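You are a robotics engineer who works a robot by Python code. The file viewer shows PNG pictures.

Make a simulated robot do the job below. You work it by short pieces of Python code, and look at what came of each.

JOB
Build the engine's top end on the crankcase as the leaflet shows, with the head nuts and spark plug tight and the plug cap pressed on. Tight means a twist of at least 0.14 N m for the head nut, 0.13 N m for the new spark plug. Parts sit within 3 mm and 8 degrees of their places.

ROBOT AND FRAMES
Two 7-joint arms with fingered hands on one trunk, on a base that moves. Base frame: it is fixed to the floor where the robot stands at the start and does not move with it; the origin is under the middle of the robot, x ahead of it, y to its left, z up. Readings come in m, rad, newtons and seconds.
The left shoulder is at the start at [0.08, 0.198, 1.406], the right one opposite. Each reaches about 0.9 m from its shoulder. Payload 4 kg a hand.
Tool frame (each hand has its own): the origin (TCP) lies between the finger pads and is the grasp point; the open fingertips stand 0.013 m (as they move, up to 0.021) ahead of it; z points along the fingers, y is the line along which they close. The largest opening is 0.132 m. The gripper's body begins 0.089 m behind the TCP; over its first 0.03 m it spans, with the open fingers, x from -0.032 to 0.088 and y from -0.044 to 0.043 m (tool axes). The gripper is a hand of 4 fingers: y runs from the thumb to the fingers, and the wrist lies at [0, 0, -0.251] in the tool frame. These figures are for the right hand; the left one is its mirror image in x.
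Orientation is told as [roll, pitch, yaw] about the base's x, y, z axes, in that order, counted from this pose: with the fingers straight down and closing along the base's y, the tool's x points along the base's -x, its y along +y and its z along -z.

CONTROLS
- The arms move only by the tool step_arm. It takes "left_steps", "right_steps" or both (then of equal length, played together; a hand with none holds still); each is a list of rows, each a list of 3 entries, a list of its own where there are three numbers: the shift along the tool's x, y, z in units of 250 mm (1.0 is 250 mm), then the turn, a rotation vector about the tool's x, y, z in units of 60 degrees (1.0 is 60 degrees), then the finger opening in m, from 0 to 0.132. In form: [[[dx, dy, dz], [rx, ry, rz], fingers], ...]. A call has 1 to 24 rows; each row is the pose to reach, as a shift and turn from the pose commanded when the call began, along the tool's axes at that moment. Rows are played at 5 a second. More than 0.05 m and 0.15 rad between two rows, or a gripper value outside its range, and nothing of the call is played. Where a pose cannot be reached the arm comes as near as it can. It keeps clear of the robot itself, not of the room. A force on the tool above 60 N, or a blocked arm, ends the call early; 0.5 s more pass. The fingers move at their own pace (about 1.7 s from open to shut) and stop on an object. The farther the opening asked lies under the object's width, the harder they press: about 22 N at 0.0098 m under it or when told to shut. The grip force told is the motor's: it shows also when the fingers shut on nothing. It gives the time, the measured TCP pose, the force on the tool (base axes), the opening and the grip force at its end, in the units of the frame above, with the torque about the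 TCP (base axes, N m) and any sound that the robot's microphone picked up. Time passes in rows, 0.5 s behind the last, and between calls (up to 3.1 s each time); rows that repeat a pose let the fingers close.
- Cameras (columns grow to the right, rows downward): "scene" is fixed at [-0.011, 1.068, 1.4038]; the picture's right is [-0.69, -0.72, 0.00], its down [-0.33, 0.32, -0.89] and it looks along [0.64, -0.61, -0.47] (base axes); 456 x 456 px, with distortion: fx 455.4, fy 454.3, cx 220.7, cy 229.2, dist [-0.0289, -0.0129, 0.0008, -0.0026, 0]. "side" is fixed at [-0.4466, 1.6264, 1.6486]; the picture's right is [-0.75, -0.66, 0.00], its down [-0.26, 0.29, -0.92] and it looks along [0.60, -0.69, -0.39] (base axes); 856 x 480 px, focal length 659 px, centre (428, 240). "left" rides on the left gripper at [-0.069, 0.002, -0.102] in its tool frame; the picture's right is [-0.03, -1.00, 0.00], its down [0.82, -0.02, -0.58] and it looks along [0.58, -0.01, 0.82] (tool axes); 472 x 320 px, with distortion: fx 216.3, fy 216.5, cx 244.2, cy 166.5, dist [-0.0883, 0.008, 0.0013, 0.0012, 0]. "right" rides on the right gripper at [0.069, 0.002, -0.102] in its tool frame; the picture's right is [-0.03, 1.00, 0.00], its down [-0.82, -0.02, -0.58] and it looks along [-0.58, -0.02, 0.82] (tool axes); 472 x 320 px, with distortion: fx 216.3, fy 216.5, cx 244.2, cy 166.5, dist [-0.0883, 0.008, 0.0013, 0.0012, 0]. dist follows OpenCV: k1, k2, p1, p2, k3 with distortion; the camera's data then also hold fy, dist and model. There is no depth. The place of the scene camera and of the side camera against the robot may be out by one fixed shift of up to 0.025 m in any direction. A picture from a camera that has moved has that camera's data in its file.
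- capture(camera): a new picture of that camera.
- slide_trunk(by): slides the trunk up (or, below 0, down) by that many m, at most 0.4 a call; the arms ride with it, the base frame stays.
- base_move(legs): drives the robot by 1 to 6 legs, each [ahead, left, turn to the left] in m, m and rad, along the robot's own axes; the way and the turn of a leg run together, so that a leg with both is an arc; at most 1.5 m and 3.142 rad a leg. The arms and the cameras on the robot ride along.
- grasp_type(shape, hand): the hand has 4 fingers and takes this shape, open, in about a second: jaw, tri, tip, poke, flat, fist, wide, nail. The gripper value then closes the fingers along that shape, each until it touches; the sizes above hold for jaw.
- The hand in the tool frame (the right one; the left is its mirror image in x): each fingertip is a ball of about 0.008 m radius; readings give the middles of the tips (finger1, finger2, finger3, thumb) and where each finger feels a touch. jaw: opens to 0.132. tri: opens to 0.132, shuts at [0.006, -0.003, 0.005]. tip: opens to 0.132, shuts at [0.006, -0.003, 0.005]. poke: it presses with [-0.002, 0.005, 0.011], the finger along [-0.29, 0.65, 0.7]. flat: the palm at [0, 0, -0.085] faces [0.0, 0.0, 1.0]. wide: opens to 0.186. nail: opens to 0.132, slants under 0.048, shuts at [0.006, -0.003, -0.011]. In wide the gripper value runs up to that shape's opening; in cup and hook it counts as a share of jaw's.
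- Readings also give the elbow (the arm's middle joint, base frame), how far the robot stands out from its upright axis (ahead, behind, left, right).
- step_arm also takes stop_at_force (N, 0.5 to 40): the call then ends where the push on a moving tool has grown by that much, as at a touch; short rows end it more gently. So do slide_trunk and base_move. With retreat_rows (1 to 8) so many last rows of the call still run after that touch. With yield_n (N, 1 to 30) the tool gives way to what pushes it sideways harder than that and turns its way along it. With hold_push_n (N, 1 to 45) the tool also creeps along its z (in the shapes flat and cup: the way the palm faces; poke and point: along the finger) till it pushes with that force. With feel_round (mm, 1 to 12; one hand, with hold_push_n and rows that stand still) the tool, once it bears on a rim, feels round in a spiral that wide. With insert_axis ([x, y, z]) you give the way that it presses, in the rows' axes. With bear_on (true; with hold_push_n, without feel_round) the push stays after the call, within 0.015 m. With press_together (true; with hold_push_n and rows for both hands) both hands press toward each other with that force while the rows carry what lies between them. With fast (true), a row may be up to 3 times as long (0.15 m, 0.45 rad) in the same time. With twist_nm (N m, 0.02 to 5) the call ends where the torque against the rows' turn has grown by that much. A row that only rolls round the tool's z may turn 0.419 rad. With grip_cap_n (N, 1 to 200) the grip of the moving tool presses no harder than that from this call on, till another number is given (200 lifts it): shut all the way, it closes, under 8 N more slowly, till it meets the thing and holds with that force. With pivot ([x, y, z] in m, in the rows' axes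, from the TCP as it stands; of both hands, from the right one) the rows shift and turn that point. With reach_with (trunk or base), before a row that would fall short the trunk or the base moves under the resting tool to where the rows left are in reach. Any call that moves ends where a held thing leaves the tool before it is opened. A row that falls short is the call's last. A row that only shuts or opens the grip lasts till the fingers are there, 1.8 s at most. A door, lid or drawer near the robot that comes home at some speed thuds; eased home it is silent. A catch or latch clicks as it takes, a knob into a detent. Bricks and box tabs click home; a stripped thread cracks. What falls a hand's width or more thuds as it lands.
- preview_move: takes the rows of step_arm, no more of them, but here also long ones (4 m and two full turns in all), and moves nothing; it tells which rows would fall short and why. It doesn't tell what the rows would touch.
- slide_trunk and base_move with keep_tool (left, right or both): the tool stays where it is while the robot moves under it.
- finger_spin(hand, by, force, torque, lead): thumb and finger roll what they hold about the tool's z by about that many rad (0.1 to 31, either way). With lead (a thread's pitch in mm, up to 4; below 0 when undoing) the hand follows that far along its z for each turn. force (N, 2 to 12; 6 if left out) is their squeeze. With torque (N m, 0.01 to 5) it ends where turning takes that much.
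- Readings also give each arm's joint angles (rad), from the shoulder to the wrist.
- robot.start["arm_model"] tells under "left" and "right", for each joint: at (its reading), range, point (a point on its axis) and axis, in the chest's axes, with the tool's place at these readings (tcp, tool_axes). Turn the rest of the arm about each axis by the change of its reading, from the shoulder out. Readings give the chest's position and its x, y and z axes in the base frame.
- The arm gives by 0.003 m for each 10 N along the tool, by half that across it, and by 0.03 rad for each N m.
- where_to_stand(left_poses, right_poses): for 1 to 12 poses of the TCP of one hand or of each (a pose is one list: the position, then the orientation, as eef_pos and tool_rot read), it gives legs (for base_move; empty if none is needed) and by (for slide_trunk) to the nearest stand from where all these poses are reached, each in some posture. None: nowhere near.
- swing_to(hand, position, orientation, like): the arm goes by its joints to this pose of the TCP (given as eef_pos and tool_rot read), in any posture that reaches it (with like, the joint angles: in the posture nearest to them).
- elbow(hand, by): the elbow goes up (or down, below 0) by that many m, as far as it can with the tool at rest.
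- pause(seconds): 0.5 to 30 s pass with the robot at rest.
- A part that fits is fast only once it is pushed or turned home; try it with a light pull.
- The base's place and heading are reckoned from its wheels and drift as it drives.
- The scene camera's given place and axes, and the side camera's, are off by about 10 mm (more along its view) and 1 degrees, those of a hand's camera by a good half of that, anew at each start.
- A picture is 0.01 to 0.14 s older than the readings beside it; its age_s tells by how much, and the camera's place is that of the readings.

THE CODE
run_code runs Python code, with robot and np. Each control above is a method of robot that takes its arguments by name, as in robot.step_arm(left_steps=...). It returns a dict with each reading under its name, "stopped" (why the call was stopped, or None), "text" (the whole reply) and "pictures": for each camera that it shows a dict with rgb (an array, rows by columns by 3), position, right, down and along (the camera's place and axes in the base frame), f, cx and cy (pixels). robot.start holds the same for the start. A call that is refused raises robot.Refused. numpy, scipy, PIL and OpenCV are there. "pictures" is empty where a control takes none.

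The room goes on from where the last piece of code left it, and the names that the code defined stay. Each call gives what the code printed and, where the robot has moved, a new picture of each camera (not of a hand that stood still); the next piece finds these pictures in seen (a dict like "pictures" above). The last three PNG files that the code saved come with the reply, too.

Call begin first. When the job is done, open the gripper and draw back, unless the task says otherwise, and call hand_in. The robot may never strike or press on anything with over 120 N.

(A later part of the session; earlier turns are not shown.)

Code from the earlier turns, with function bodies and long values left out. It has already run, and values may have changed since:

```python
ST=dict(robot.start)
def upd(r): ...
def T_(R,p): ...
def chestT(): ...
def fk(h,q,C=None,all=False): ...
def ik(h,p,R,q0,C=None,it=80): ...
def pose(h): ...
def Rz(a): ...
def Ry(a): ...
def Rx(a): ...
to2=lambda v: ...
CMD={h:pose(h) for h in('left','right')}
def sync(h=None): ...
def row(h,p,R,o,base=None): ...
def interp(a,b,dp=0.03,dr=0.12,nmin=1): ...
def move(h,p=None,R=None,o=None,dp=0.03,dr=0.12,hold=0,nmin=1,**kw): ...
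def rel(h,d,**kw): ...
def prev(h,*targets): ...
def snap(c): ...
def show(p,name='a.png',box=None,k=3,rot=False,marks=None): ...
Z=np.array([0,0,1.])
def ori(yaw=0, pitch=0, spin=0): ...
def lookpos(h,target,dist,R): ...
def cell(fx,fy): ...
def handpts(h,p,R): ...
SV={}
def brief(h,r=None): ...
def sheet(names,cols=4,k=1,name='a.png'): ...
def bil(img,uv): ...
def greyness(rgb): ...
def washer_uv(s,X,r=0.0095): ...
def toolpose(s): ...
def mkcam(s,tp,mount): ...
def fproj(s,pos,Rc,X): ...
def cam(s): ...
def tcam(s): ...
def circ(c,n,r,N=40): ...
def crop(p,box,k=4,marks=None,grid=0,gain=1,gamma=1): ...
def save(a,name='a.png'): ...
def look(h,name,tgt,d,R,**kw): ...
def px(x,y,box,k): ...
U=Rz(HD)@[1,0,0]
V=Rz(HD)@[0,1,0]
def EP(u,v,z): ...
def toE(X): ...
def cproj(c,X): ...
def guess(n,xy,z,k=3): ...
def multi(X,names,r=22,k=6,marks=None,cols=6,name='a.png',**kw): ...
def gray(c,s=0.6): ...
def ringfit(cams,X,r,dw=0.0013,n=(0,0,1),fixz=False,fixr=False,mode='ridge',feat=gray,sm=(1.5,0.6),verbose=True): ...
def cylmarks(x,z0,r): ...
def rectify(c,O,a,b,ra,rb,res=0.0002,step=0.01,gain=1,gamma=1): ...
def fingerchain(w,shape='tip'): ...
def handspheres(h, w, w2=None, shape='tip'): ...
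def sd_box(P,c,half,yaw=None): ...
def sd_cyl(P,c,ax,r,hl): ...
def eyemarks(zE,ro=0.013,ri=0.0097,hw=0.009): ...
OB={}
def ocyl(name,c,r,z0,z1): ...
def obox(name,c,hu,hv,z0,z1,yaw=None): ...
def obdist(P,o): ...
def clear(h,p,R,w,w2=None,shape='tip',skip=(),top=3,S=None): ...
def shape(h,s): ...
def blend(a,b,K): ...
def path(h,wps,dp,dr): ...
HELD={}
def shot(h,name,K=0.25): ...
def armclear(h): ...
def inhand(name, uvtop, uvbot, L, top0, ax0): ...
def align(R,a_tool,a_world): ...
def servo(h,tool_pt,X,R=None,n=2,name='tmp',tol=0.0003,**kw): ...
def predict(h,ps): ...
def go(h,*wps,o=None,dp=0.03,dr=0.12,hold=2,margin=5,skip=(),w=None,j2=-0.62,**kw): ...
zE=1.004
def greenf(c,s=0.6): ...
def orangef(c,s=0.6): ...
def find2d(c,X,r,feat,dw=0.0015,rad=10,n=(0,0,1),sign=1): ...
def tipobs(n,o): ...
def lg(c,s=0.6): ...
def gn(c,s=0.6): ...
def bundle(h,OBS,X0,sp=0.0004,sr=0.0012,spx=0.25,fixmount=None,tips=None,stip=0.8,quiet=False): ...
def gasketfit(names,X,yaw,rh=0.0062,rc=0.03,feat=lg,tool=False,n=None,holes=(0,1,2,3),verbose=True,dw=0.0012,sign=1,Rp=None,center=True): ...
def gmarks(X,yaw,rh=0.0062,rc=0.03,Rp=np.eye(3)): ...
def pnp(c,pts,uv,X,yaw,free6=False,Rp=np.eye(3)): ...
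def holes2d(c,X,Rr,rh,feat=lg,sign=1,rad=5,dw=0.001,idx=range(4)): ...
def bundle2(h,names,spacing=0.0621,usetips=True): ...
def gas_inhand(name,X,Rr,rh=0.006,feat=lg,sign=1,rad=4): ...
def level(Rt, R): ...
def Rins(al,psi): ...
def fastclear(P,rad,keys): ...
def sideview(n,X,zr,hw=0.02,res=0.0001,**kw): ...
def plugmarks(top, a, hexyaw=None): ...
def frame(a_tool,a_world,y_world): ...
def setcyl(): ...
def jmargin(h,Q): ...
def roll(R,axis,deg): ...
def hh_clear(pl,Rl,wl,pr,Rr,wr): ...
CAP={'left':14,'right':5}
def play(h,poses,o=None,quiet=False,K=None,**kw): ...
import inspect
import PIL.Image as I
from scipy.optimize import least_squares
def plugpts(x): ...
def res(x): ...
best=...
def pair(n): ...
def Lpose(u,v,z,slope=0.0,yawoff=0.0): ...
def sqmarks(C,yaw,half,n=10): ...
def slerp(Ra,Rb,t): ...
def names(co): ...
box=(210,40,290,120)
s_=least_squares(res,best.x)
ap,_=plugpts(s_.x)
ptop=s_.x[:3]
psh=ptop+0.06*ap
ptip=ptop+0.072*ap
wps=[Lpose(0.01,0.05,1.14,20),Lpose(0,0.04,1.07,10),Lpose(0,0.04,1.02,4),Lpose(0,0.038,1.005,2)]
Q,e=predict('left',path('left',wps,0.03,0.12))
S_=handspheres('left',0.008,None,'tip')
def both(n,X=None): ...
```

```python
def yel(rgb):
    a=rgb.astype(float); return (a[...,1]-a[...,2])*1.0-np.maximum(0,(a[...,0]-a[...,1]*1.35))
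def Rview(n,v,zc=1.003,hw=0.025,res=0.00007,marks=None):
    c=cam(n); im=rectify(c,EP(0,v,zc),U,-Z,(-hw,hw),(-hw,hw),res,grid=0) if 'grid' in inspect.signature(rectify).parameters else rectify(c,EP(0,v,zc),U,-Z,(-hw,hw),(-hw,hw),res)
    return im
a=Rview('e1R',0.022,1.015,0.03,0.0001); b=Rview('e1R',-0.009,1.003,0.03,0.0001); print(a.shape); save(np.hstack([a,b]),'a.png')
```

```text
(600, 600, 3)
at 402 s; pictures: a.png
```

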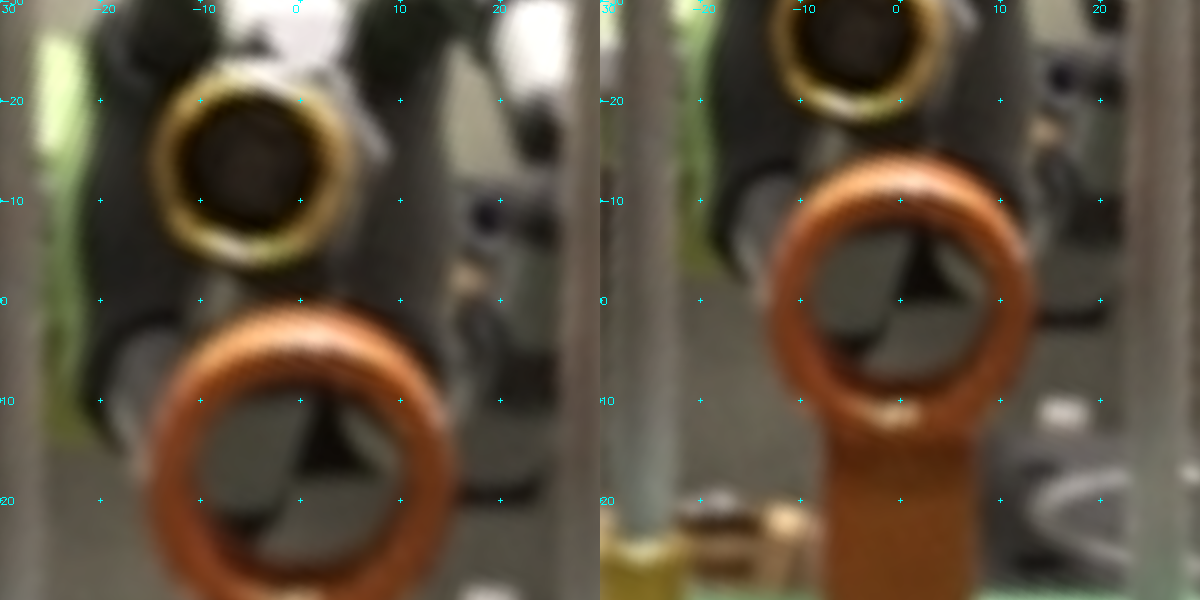

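```python
zE=1.002
gP=np.array([-0.0175,-0.0002,0.005]); sG=0.0194
def setplug(n,front):
    global ap,ptop,psh,ptip
    pl,Rl_=cam(n+'L')['tp']; f=Rl_.T@(front-pl); ap=(f-gP)/np.linalg.norm(f-gP)
    ptop=gP-sG*ap; psh=ptop+0.06*ap; ptip=ptop+0.072*ap
    HELD['left']=np.array([np.r_[ptop+s*ap,r_] for s,r_ in [(0.004,0.004),(0.048,0.012),(0.056,0.011),(0.069,0.0095)]])
    print('ap',ap,np.degrees(np.arctan2(-ap[0],ap[2])).round(1),np.degrees(np.arcsin(ap[1])).round(1))
setplug('e1',EP(-0.0048,0.022,1.0287))
r=go('left',Lpose(0,0.034,1.002,-1),dp=0.006,dr=0.04,margin=3,stop_at_force=4)
def both(n):
    shot('left',n+'L'); shot('right',n+'R')
    cl,cr=cam(n+'L'),cam(n+'R'); pl,Rl_=cl['tp']
    aw=Rl_@ap; sh=pl+Rl_@psh; fr=sh+0.018*aw
    print('shoulder E',toE(sh).round(4),'front',toE(fr).round(4),'slope',np.degrees(np.arcsin(aw[2])).round(1),'yaw',np.degrees(np.arcsin(aw@U)).round(1))
    mk=np.vstack([circ(fr,aw,0.0095,24),circ(EP(0,0.009,zE),V,0.0097,24),circ(EP(0,0.009,zE),V,0.0135,24)])
    b=rectify(cr,EP(0,max(0.009,toE(fr)[1]),1.0016),U,-Z,(-0.0175,0.0175),(-0.0175,0.0175),0.00005,step=0.005,gamma=0.8)[:700,:700]
    a=np.rot90(crop(SV[n+'L'],(222,30,292,100),k=10,marks=cproj(cl,mk),gamma=0.8),-1)
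    save(np.hstack([a,b]),'a.png')
both('e2')
```

```text
ap [-0.2764 -0.1198  0.9535] 16.2 -6.9
L t=404.0 p=[0.588  0.508  1.0013] rpy=[  95.7   -1.8 -150.9] F=[0.09, 0.24, -1.07] M=[0.07, 0.01, -0.02] w=0.005 g=9.3 dcmd=[ 2.3  0.6 -0.6] q=[ 0.26  0.24  0.44  0.48  2.29 -1.9  -1.34] cz=1.4038 | left_touch: [[-0.0178, 0.0065, 0.0058], None, None, [-0.0187, -0.0058, 0.0046]] | stops so far: 2
shoulder E [0.0017 0.0339 1.0017] front [0.0017 0.016  1.0014] slope -1.0 yaw 0.1
at 404 s; pictures: scene, left, side, a.png
```

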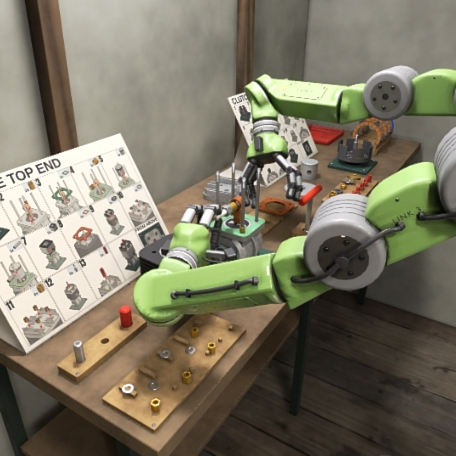

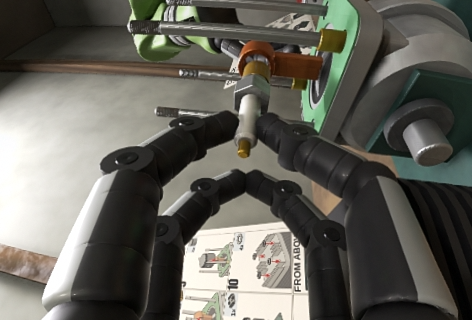

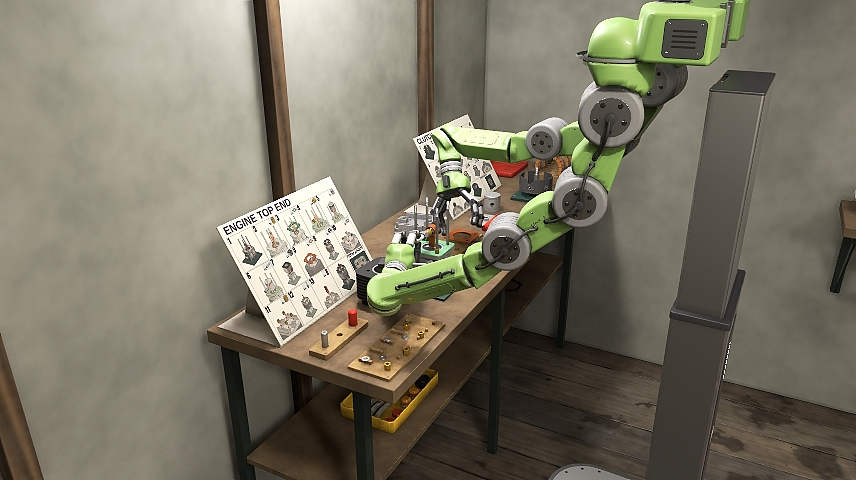

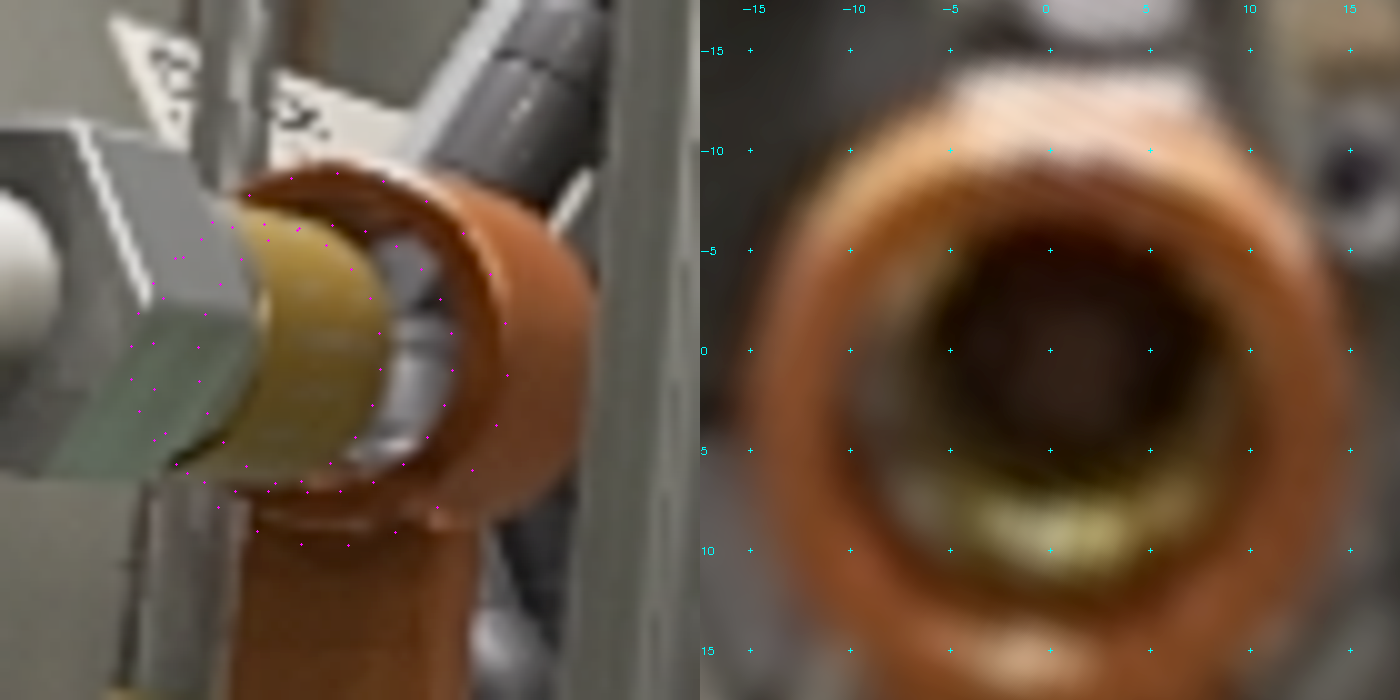

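```python
def nudge(h,du=0,dv=0,dz=0,n=None,**kw):
    pc,Rc=CMD[h]; d=U*du+V*dv+Z*dz; n=n or max(1,int(np.ceil(np.linalg.norm(d)/0.002)))
    return play(h,[(pc+d*(i+1)/n,Rc) for i in range(n)]+[(pc+d,Rc)]*2,**kw)
r=nudge('left',du=-0.0012,dv=-0.005,stop_at_force=2,K=0)
both('e3')
```

```text
L t=405.2 p=[0.5853 0.5038 1.0005] rpy=[  95.7   -1.8 -150.9] F=[0.05, -0.22, -0.53] M=[0.01, -0.02, 0.03] w=0.005 g=8.8 dcmd=[-1.9  1.3 -1. ] q=[ 0.25  0.22  0.46  0.49  2.29 -1.88 -1.35] cz=1.4038 | left_touch: [[-0.0168, 0.0069, 0.0054], None, None, [-0.0175, -0.0063, 0.0058]] | stops so far: 2
shoulder E [0.0002 0.0293 1.0017] front [0.0002 0.0113 1.0014] slope -1.0 yaw 0.1
at 405 s; pictures: scene, left, side, a.png
```

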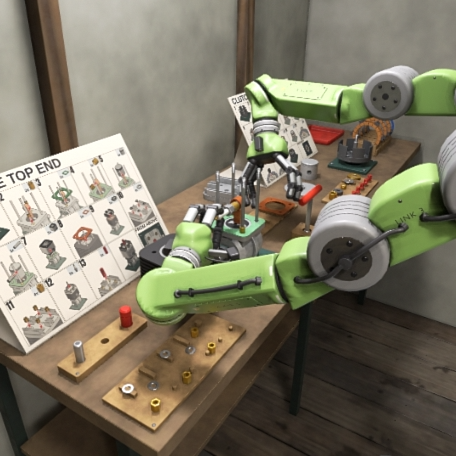

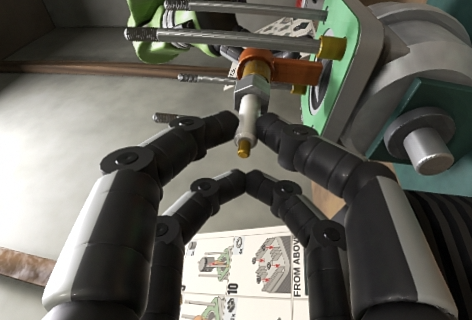

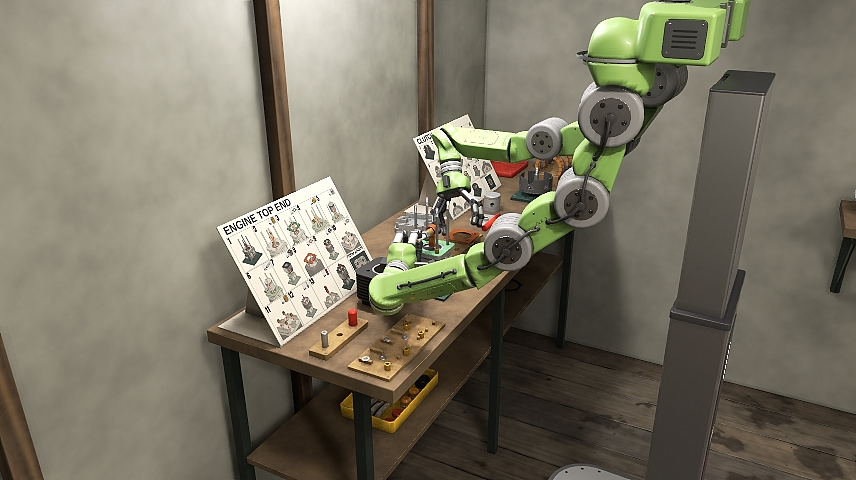

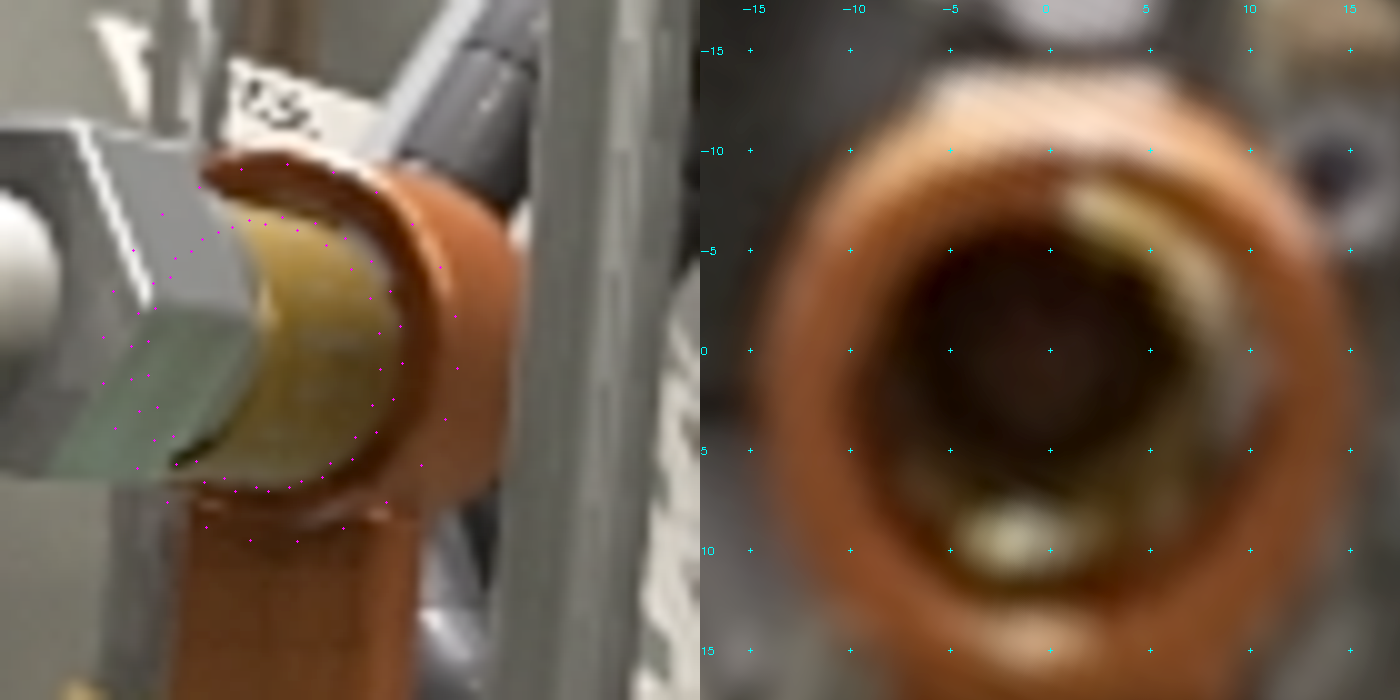

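```python
r=nudge('left',du=0.0007,dz=0.0005,dv=-0.001,stop_at_force=2,K=0)
both('e4')
```

```text
L t=406.0 p=[0.5868 0.5036 1.001 ] rpy=[  95.7   -1.8 -150.9] F=[0.16, 0.2, -1.03] M=[0.01, 0.03, 0.0] w=0.005 g=8.4 dcmd=[-1.   1.6 -1.1] q=[ 0.25  0.22  0.45  0.49  2.29 -1.88 -1.35] cz=1.4038 | left_touch: [[-0.017, 0.0059, 0.0063], None, None, [-0.0181, -0.0057, 0.0055]] | stops so far: 2
shoulder E [0.0006 0.0283 1.0019] front [0.0006 0.0103 1.0016] slope -1.0 yaw 0.1
at 406 s; pictures: scene, side, a.png
```

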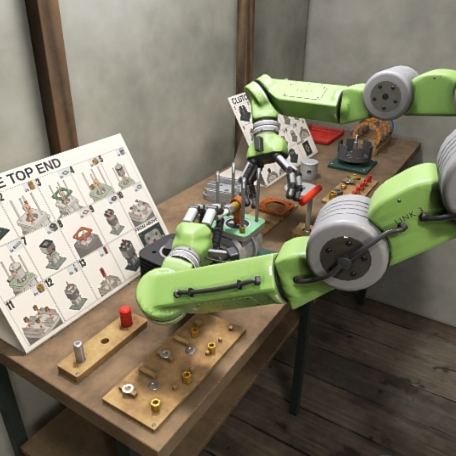

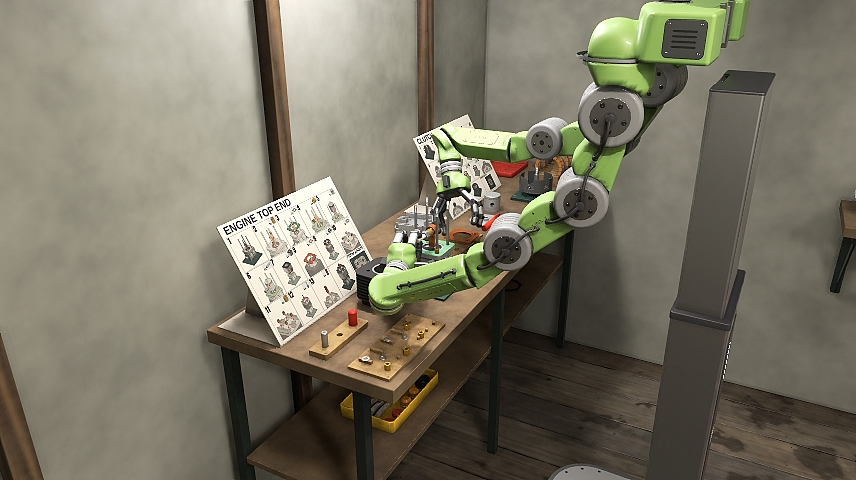

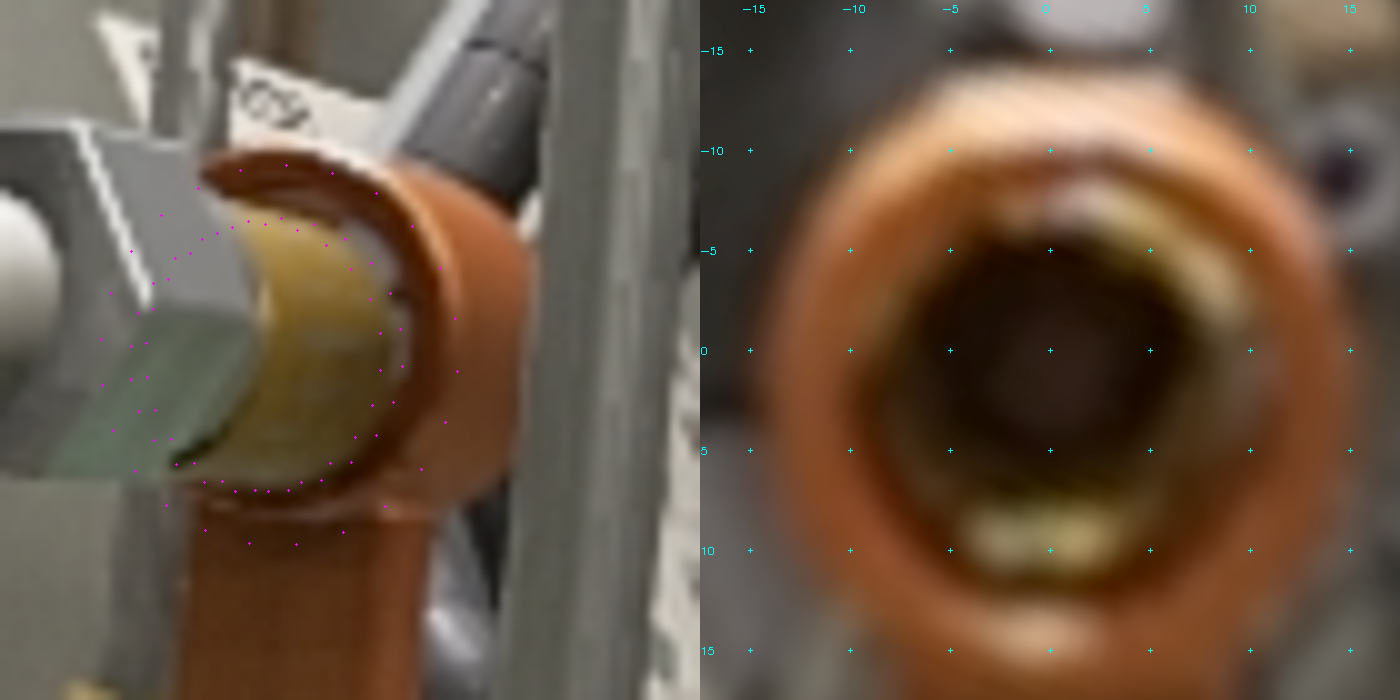

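```python
r=nudge('left',dz=0.0009,K=0,quiet=True)
r=nudge('left',dv=-0.005,n=5,stop_at_force=2,K=0); print(r['stopped'])
both('e5')
```

```text
L t=407.8 p=[0.5869 0.5008 1.0015] rpy=[  95.7   -1.8 -150.9] F=[0.2, -0.3, -1.0] M=[0.05, -0.03, 0.0] w=0.0054 g=9.1 dcmd=[-1.7  3.7 -1.1] q=[ 0.24  0.22  0.46  0.5   2.29 -1.88 -1.35] cz=1.4038 STOP: stopped in row 3 (left hand): the force on the tool changed by as much as was asked; the commanded pose now lies on the row's line, as far along as the tool got | left_touch: [[-0.0172, 0.0057, 0.0066], None, None, [-0.0178, -0.0068, 0.0052]] | stops so far: 2
stopped in row 3 (left hand): the force on the tool changed by as much as was asked; the commanded pose now lies on the row's line, as far along as the tool got
shoulder E [-0.0001  0.0272  1.0019] front [-0.0001  0.0092  1.0016] slope -1.0 yaw 0.1
at 408 s; pictures: scene, side, a.png
```

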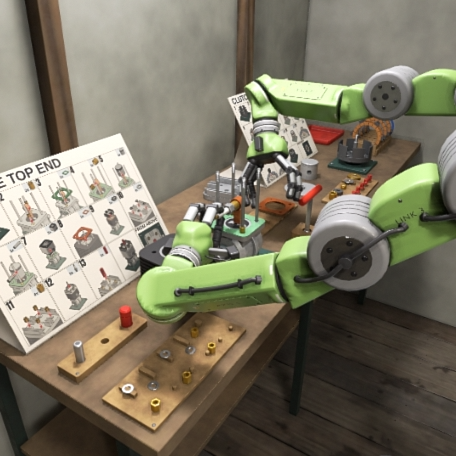

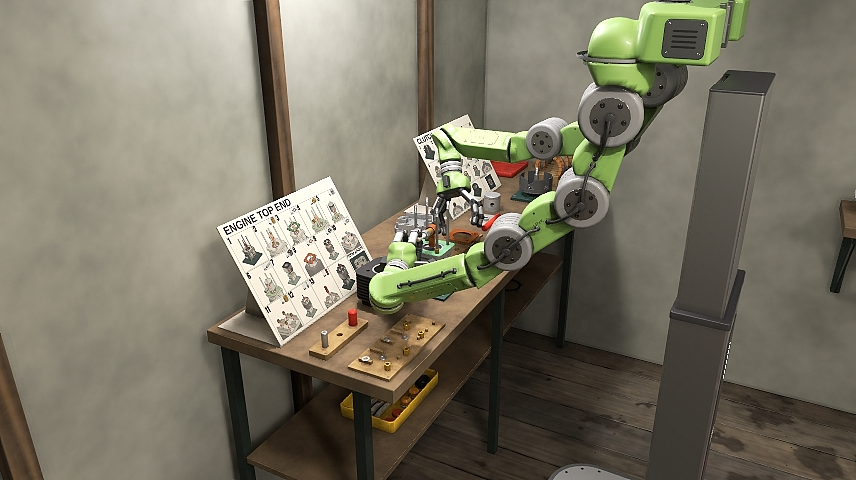

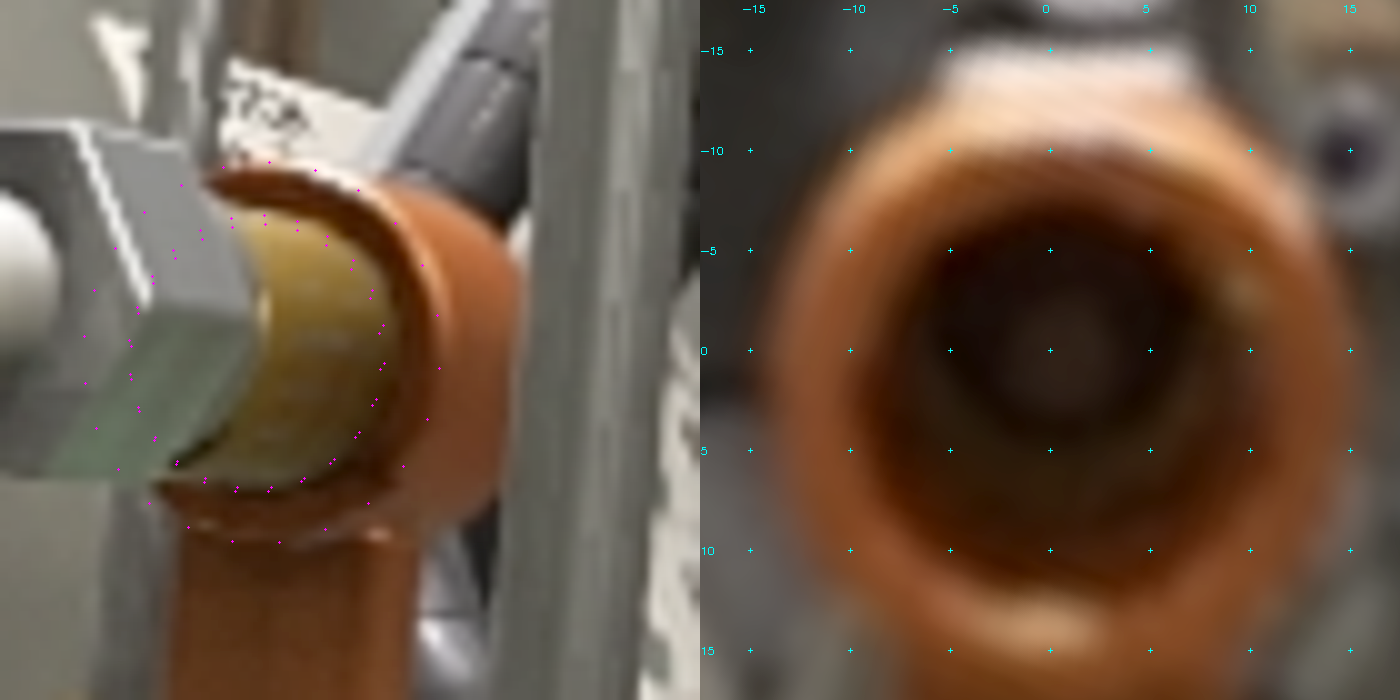

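```python
r=nudge('left',dz=-0.0005,dv=0.0005,K=0,quiet=True)
both('e6'); a6=np.array(I.open('a.png'))
r=nudge('left',dv=-0.005,n=5,stop_at_force=3,K=0); print(r['stopped'])
both('e7'); a7=np.array(I.open('a.png')); save(np.vstack([a6,a7]),'a.png')
```

```text
shoulder E [-0.0001  0.0277  1.0018] front [-0.      0.0097  1.0015] slope -0.9 yaw 0.1
L t=410.1 p=[0.589  0.4968 1.0025] rpy=[  95.7   -1.8 -150.9] F=[0.02, 0.04, -0.22] M=[0.02, -0.02, 0.0] w=0.0053 g=8.9 dcmd=[1.  0.4 0.9] q=[ 0.23  0.21  0.46  0.5   2.28 -1.86 -1.35] cz=1.4038 | left_touch: [[-0.0167, 0.0061, 0.0065], None, None, [-0.0185, -0.0065, 0.0045]] | stops so far: 2
None
shoulder E [0.0001 0.0223 1.0021] front [0.0001 0.0043 1.0018] slope -0.9 yaw 0.1
at 410 s; pictures: scene, left, side, a.png
```

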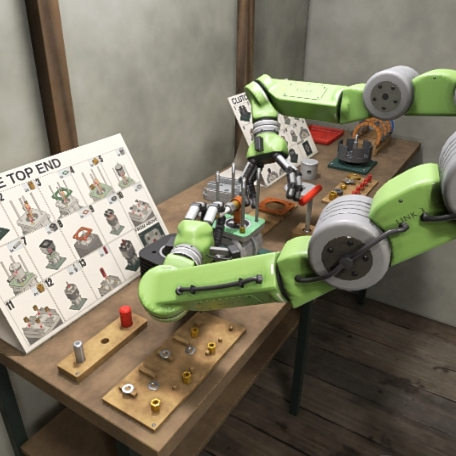

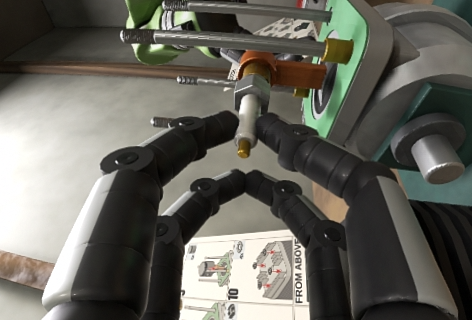

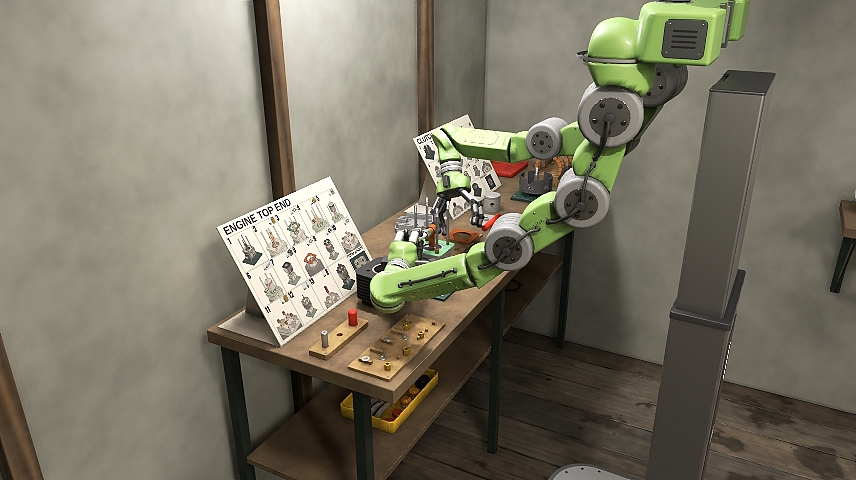

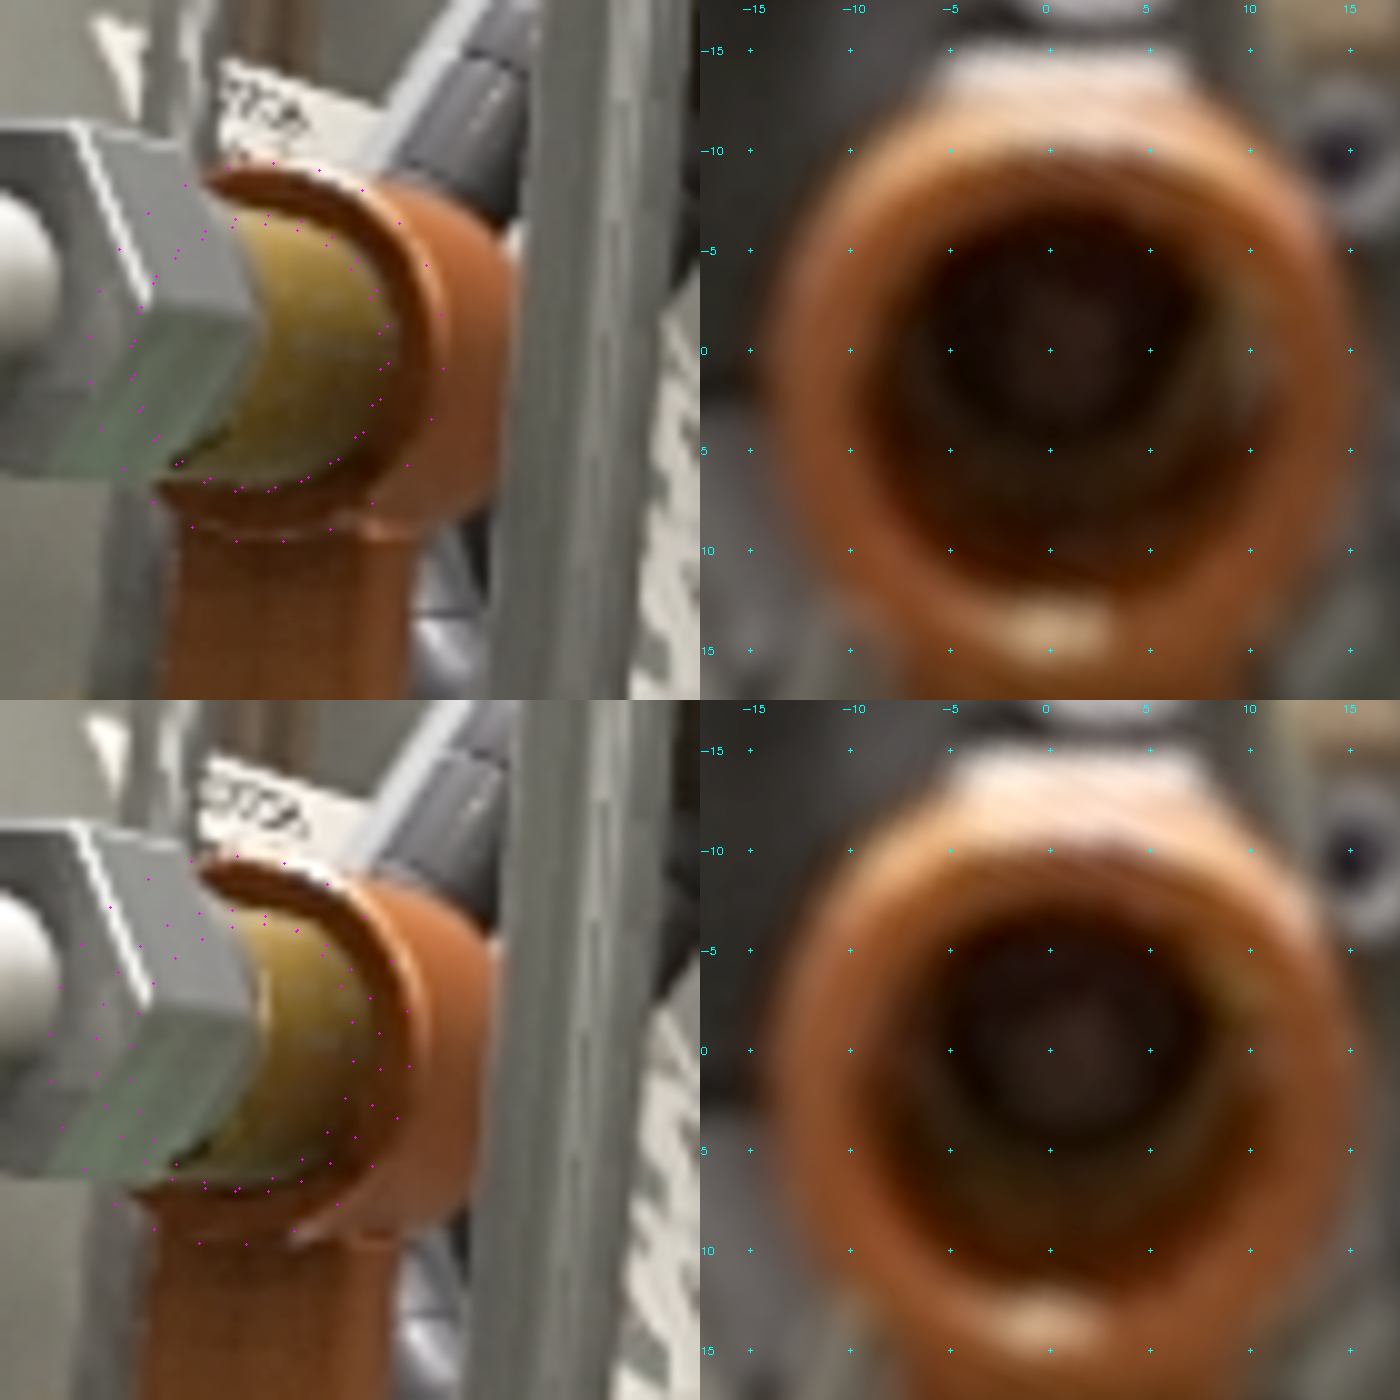

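```python
r=nudge('left',dv=-0.009,dz=-0.0003,n=9,stop_at_force=3.5,K=0); print(r['stopped'])
both('e8')
```

```text
L t=412.8 p=[0.5914 0.4886 1.0026] rpy=[  95.7   -1.8 -150.9] F=[0.04, -0.14, -0.5] M=[0.0, -0.01, -0.01] w=0.0053 g=9.4 dcmd=[1.1 1.4 1. ] q=[ 0.22  0.2   0.47  0.52  2.28 -1.84 -1.36] cz=1.4038 | left_touch: [[-0.0175, 0.0063, 0.0045], None, None, [-0.0175, -0.0054, 0.005]] | stops so far: 2
None
shoulder E [0.     0.0132 1.0021] front [ 0.0001 -0.0048  1.0018] slope -0.9 yaw 0.1
at 413 s; pictures: scene, left, side, a.png
```

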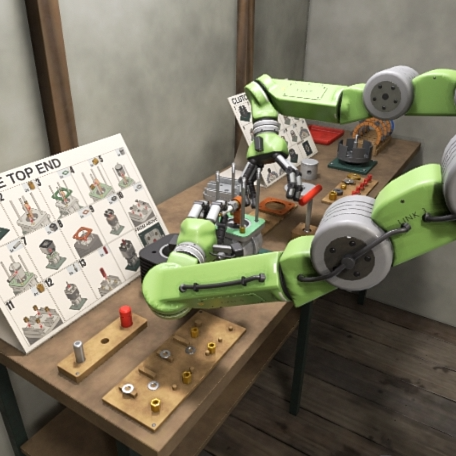

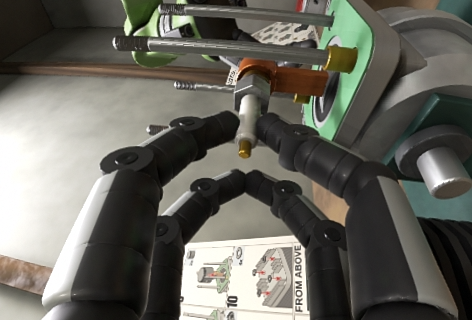

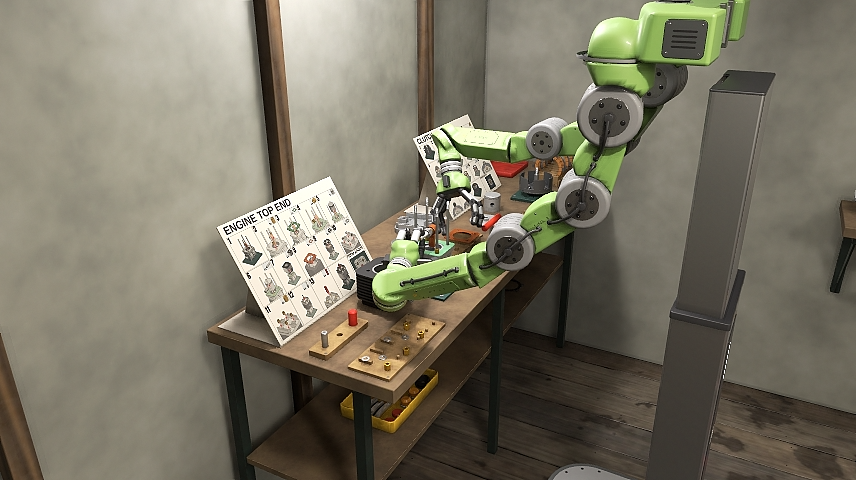

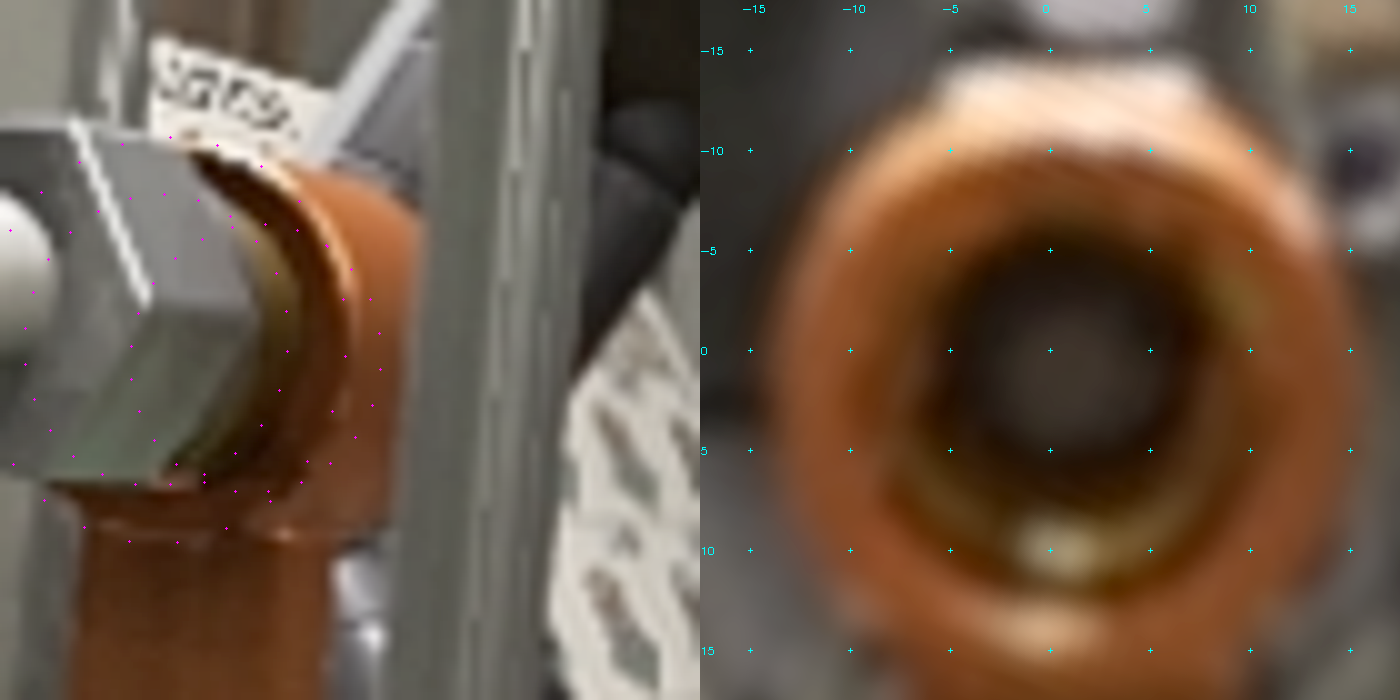

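```python
r=nudge('left',dv=-0.0045,n=5,stop_at_force=3.5,K=0); print(r['stopped'])
both('e9')
```

```text
L t=414.7 p=[0.5904 0.4835 1.0021] rpy=[  95.7   -1.8 -150.9] F=[-0.17, 0.31, -0.49] M=[0.06, 0.01, -0.03] w=0.0053 g=8.6 dcmd=[-0.9  0.8  0.2] q=[ 0.2   0.2   0.47  0.52  2.28 -1.83 -1.37] cz=1.4038 | left_touch: [[-0.0165, 0.0063, 0.0049], None, None, [-0.0178, -0.0056, 0.0048]] | stops so far: 2
None
shoulder E [0.     0.0089 1.0021] front [ 0.0001 -0.0091  1.0018] slope -1.0 yaw 0.1
at 415 s; pictures: scene, left, side, a.png
```

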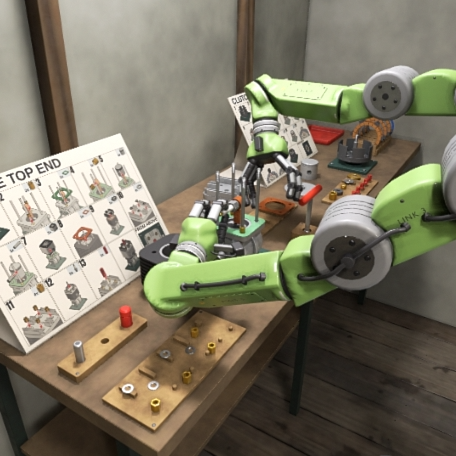

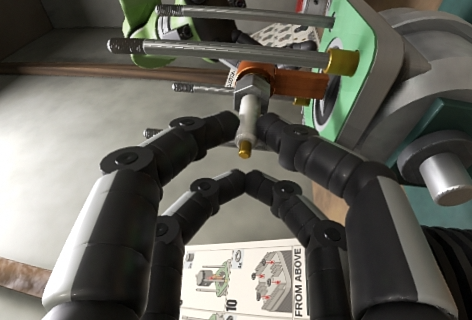

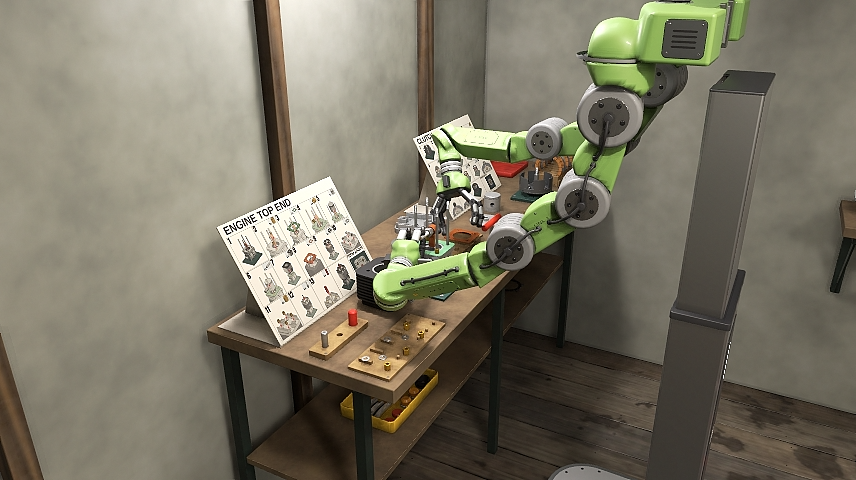

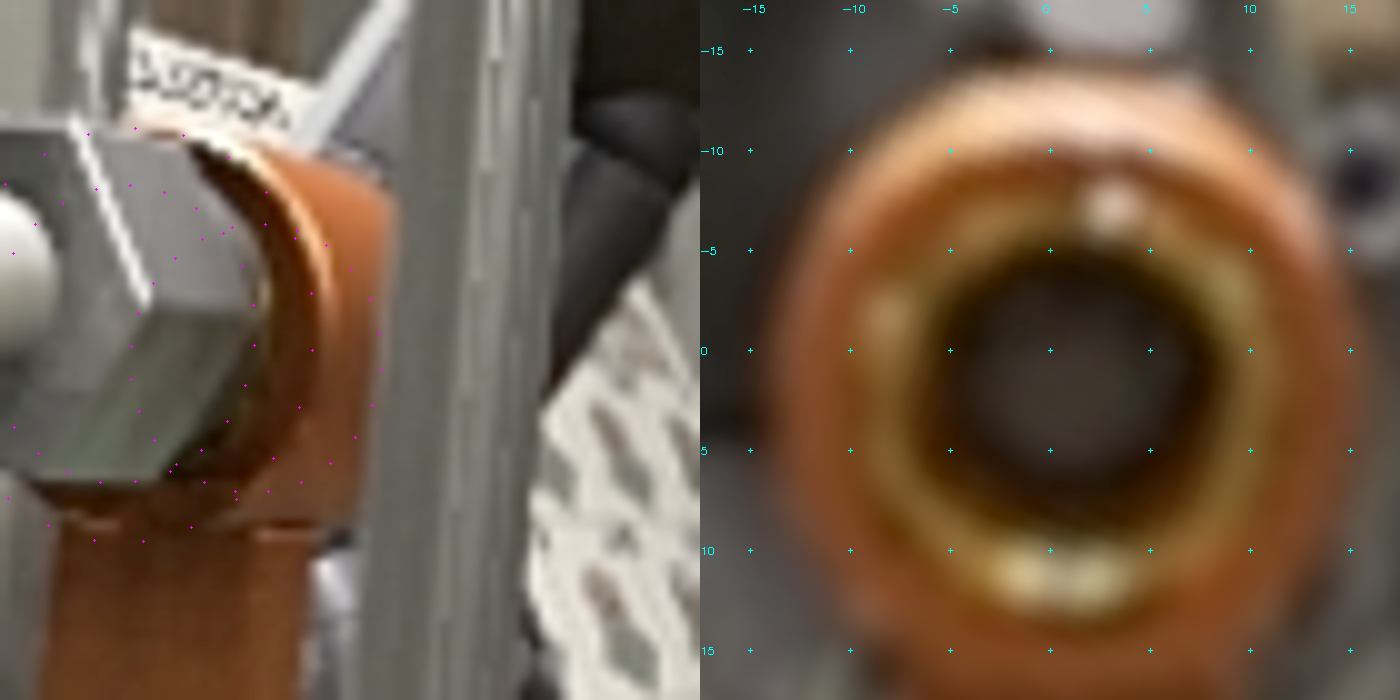

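```python
r=nudge('left',dv=-0.001,stop_at_force=3.5,K=0,quiet=True); print(r['stopped'])
r=nudge('left',dz=-0.0005,du=-0.0003,K=0,quiet=True)
r=nudge('left',dv=0.005,n=5,K=0)
both('e10')
```

```text
None
L t=418.5 p=[0.5896 0.4885 1.0015] rpy=[  95.7   -1.8 -150.9] F=[-0.4, -0.24, -0.56] M=[0.0, -0.03, 0.01] w=0.0042 g=8.9 dcmd=[-0.5  1.8  0.1] q=[ 0.21  0.2   0.46  0.52  2.28 -1.84 -1.36] cz=1.4038 | left_touch: [[-0.0179, 0.0055, 0.0064], None, None, [-0.0182, -0.0053, 0.006]] | stops so far: 2
shoulder E [-0.0001  0.0129  1.0018] front [-0.0001 -0.0051  1.0015] slope -1.0 yaw 0.1
at 419 s; pictures: scene, left, side, a.png
```

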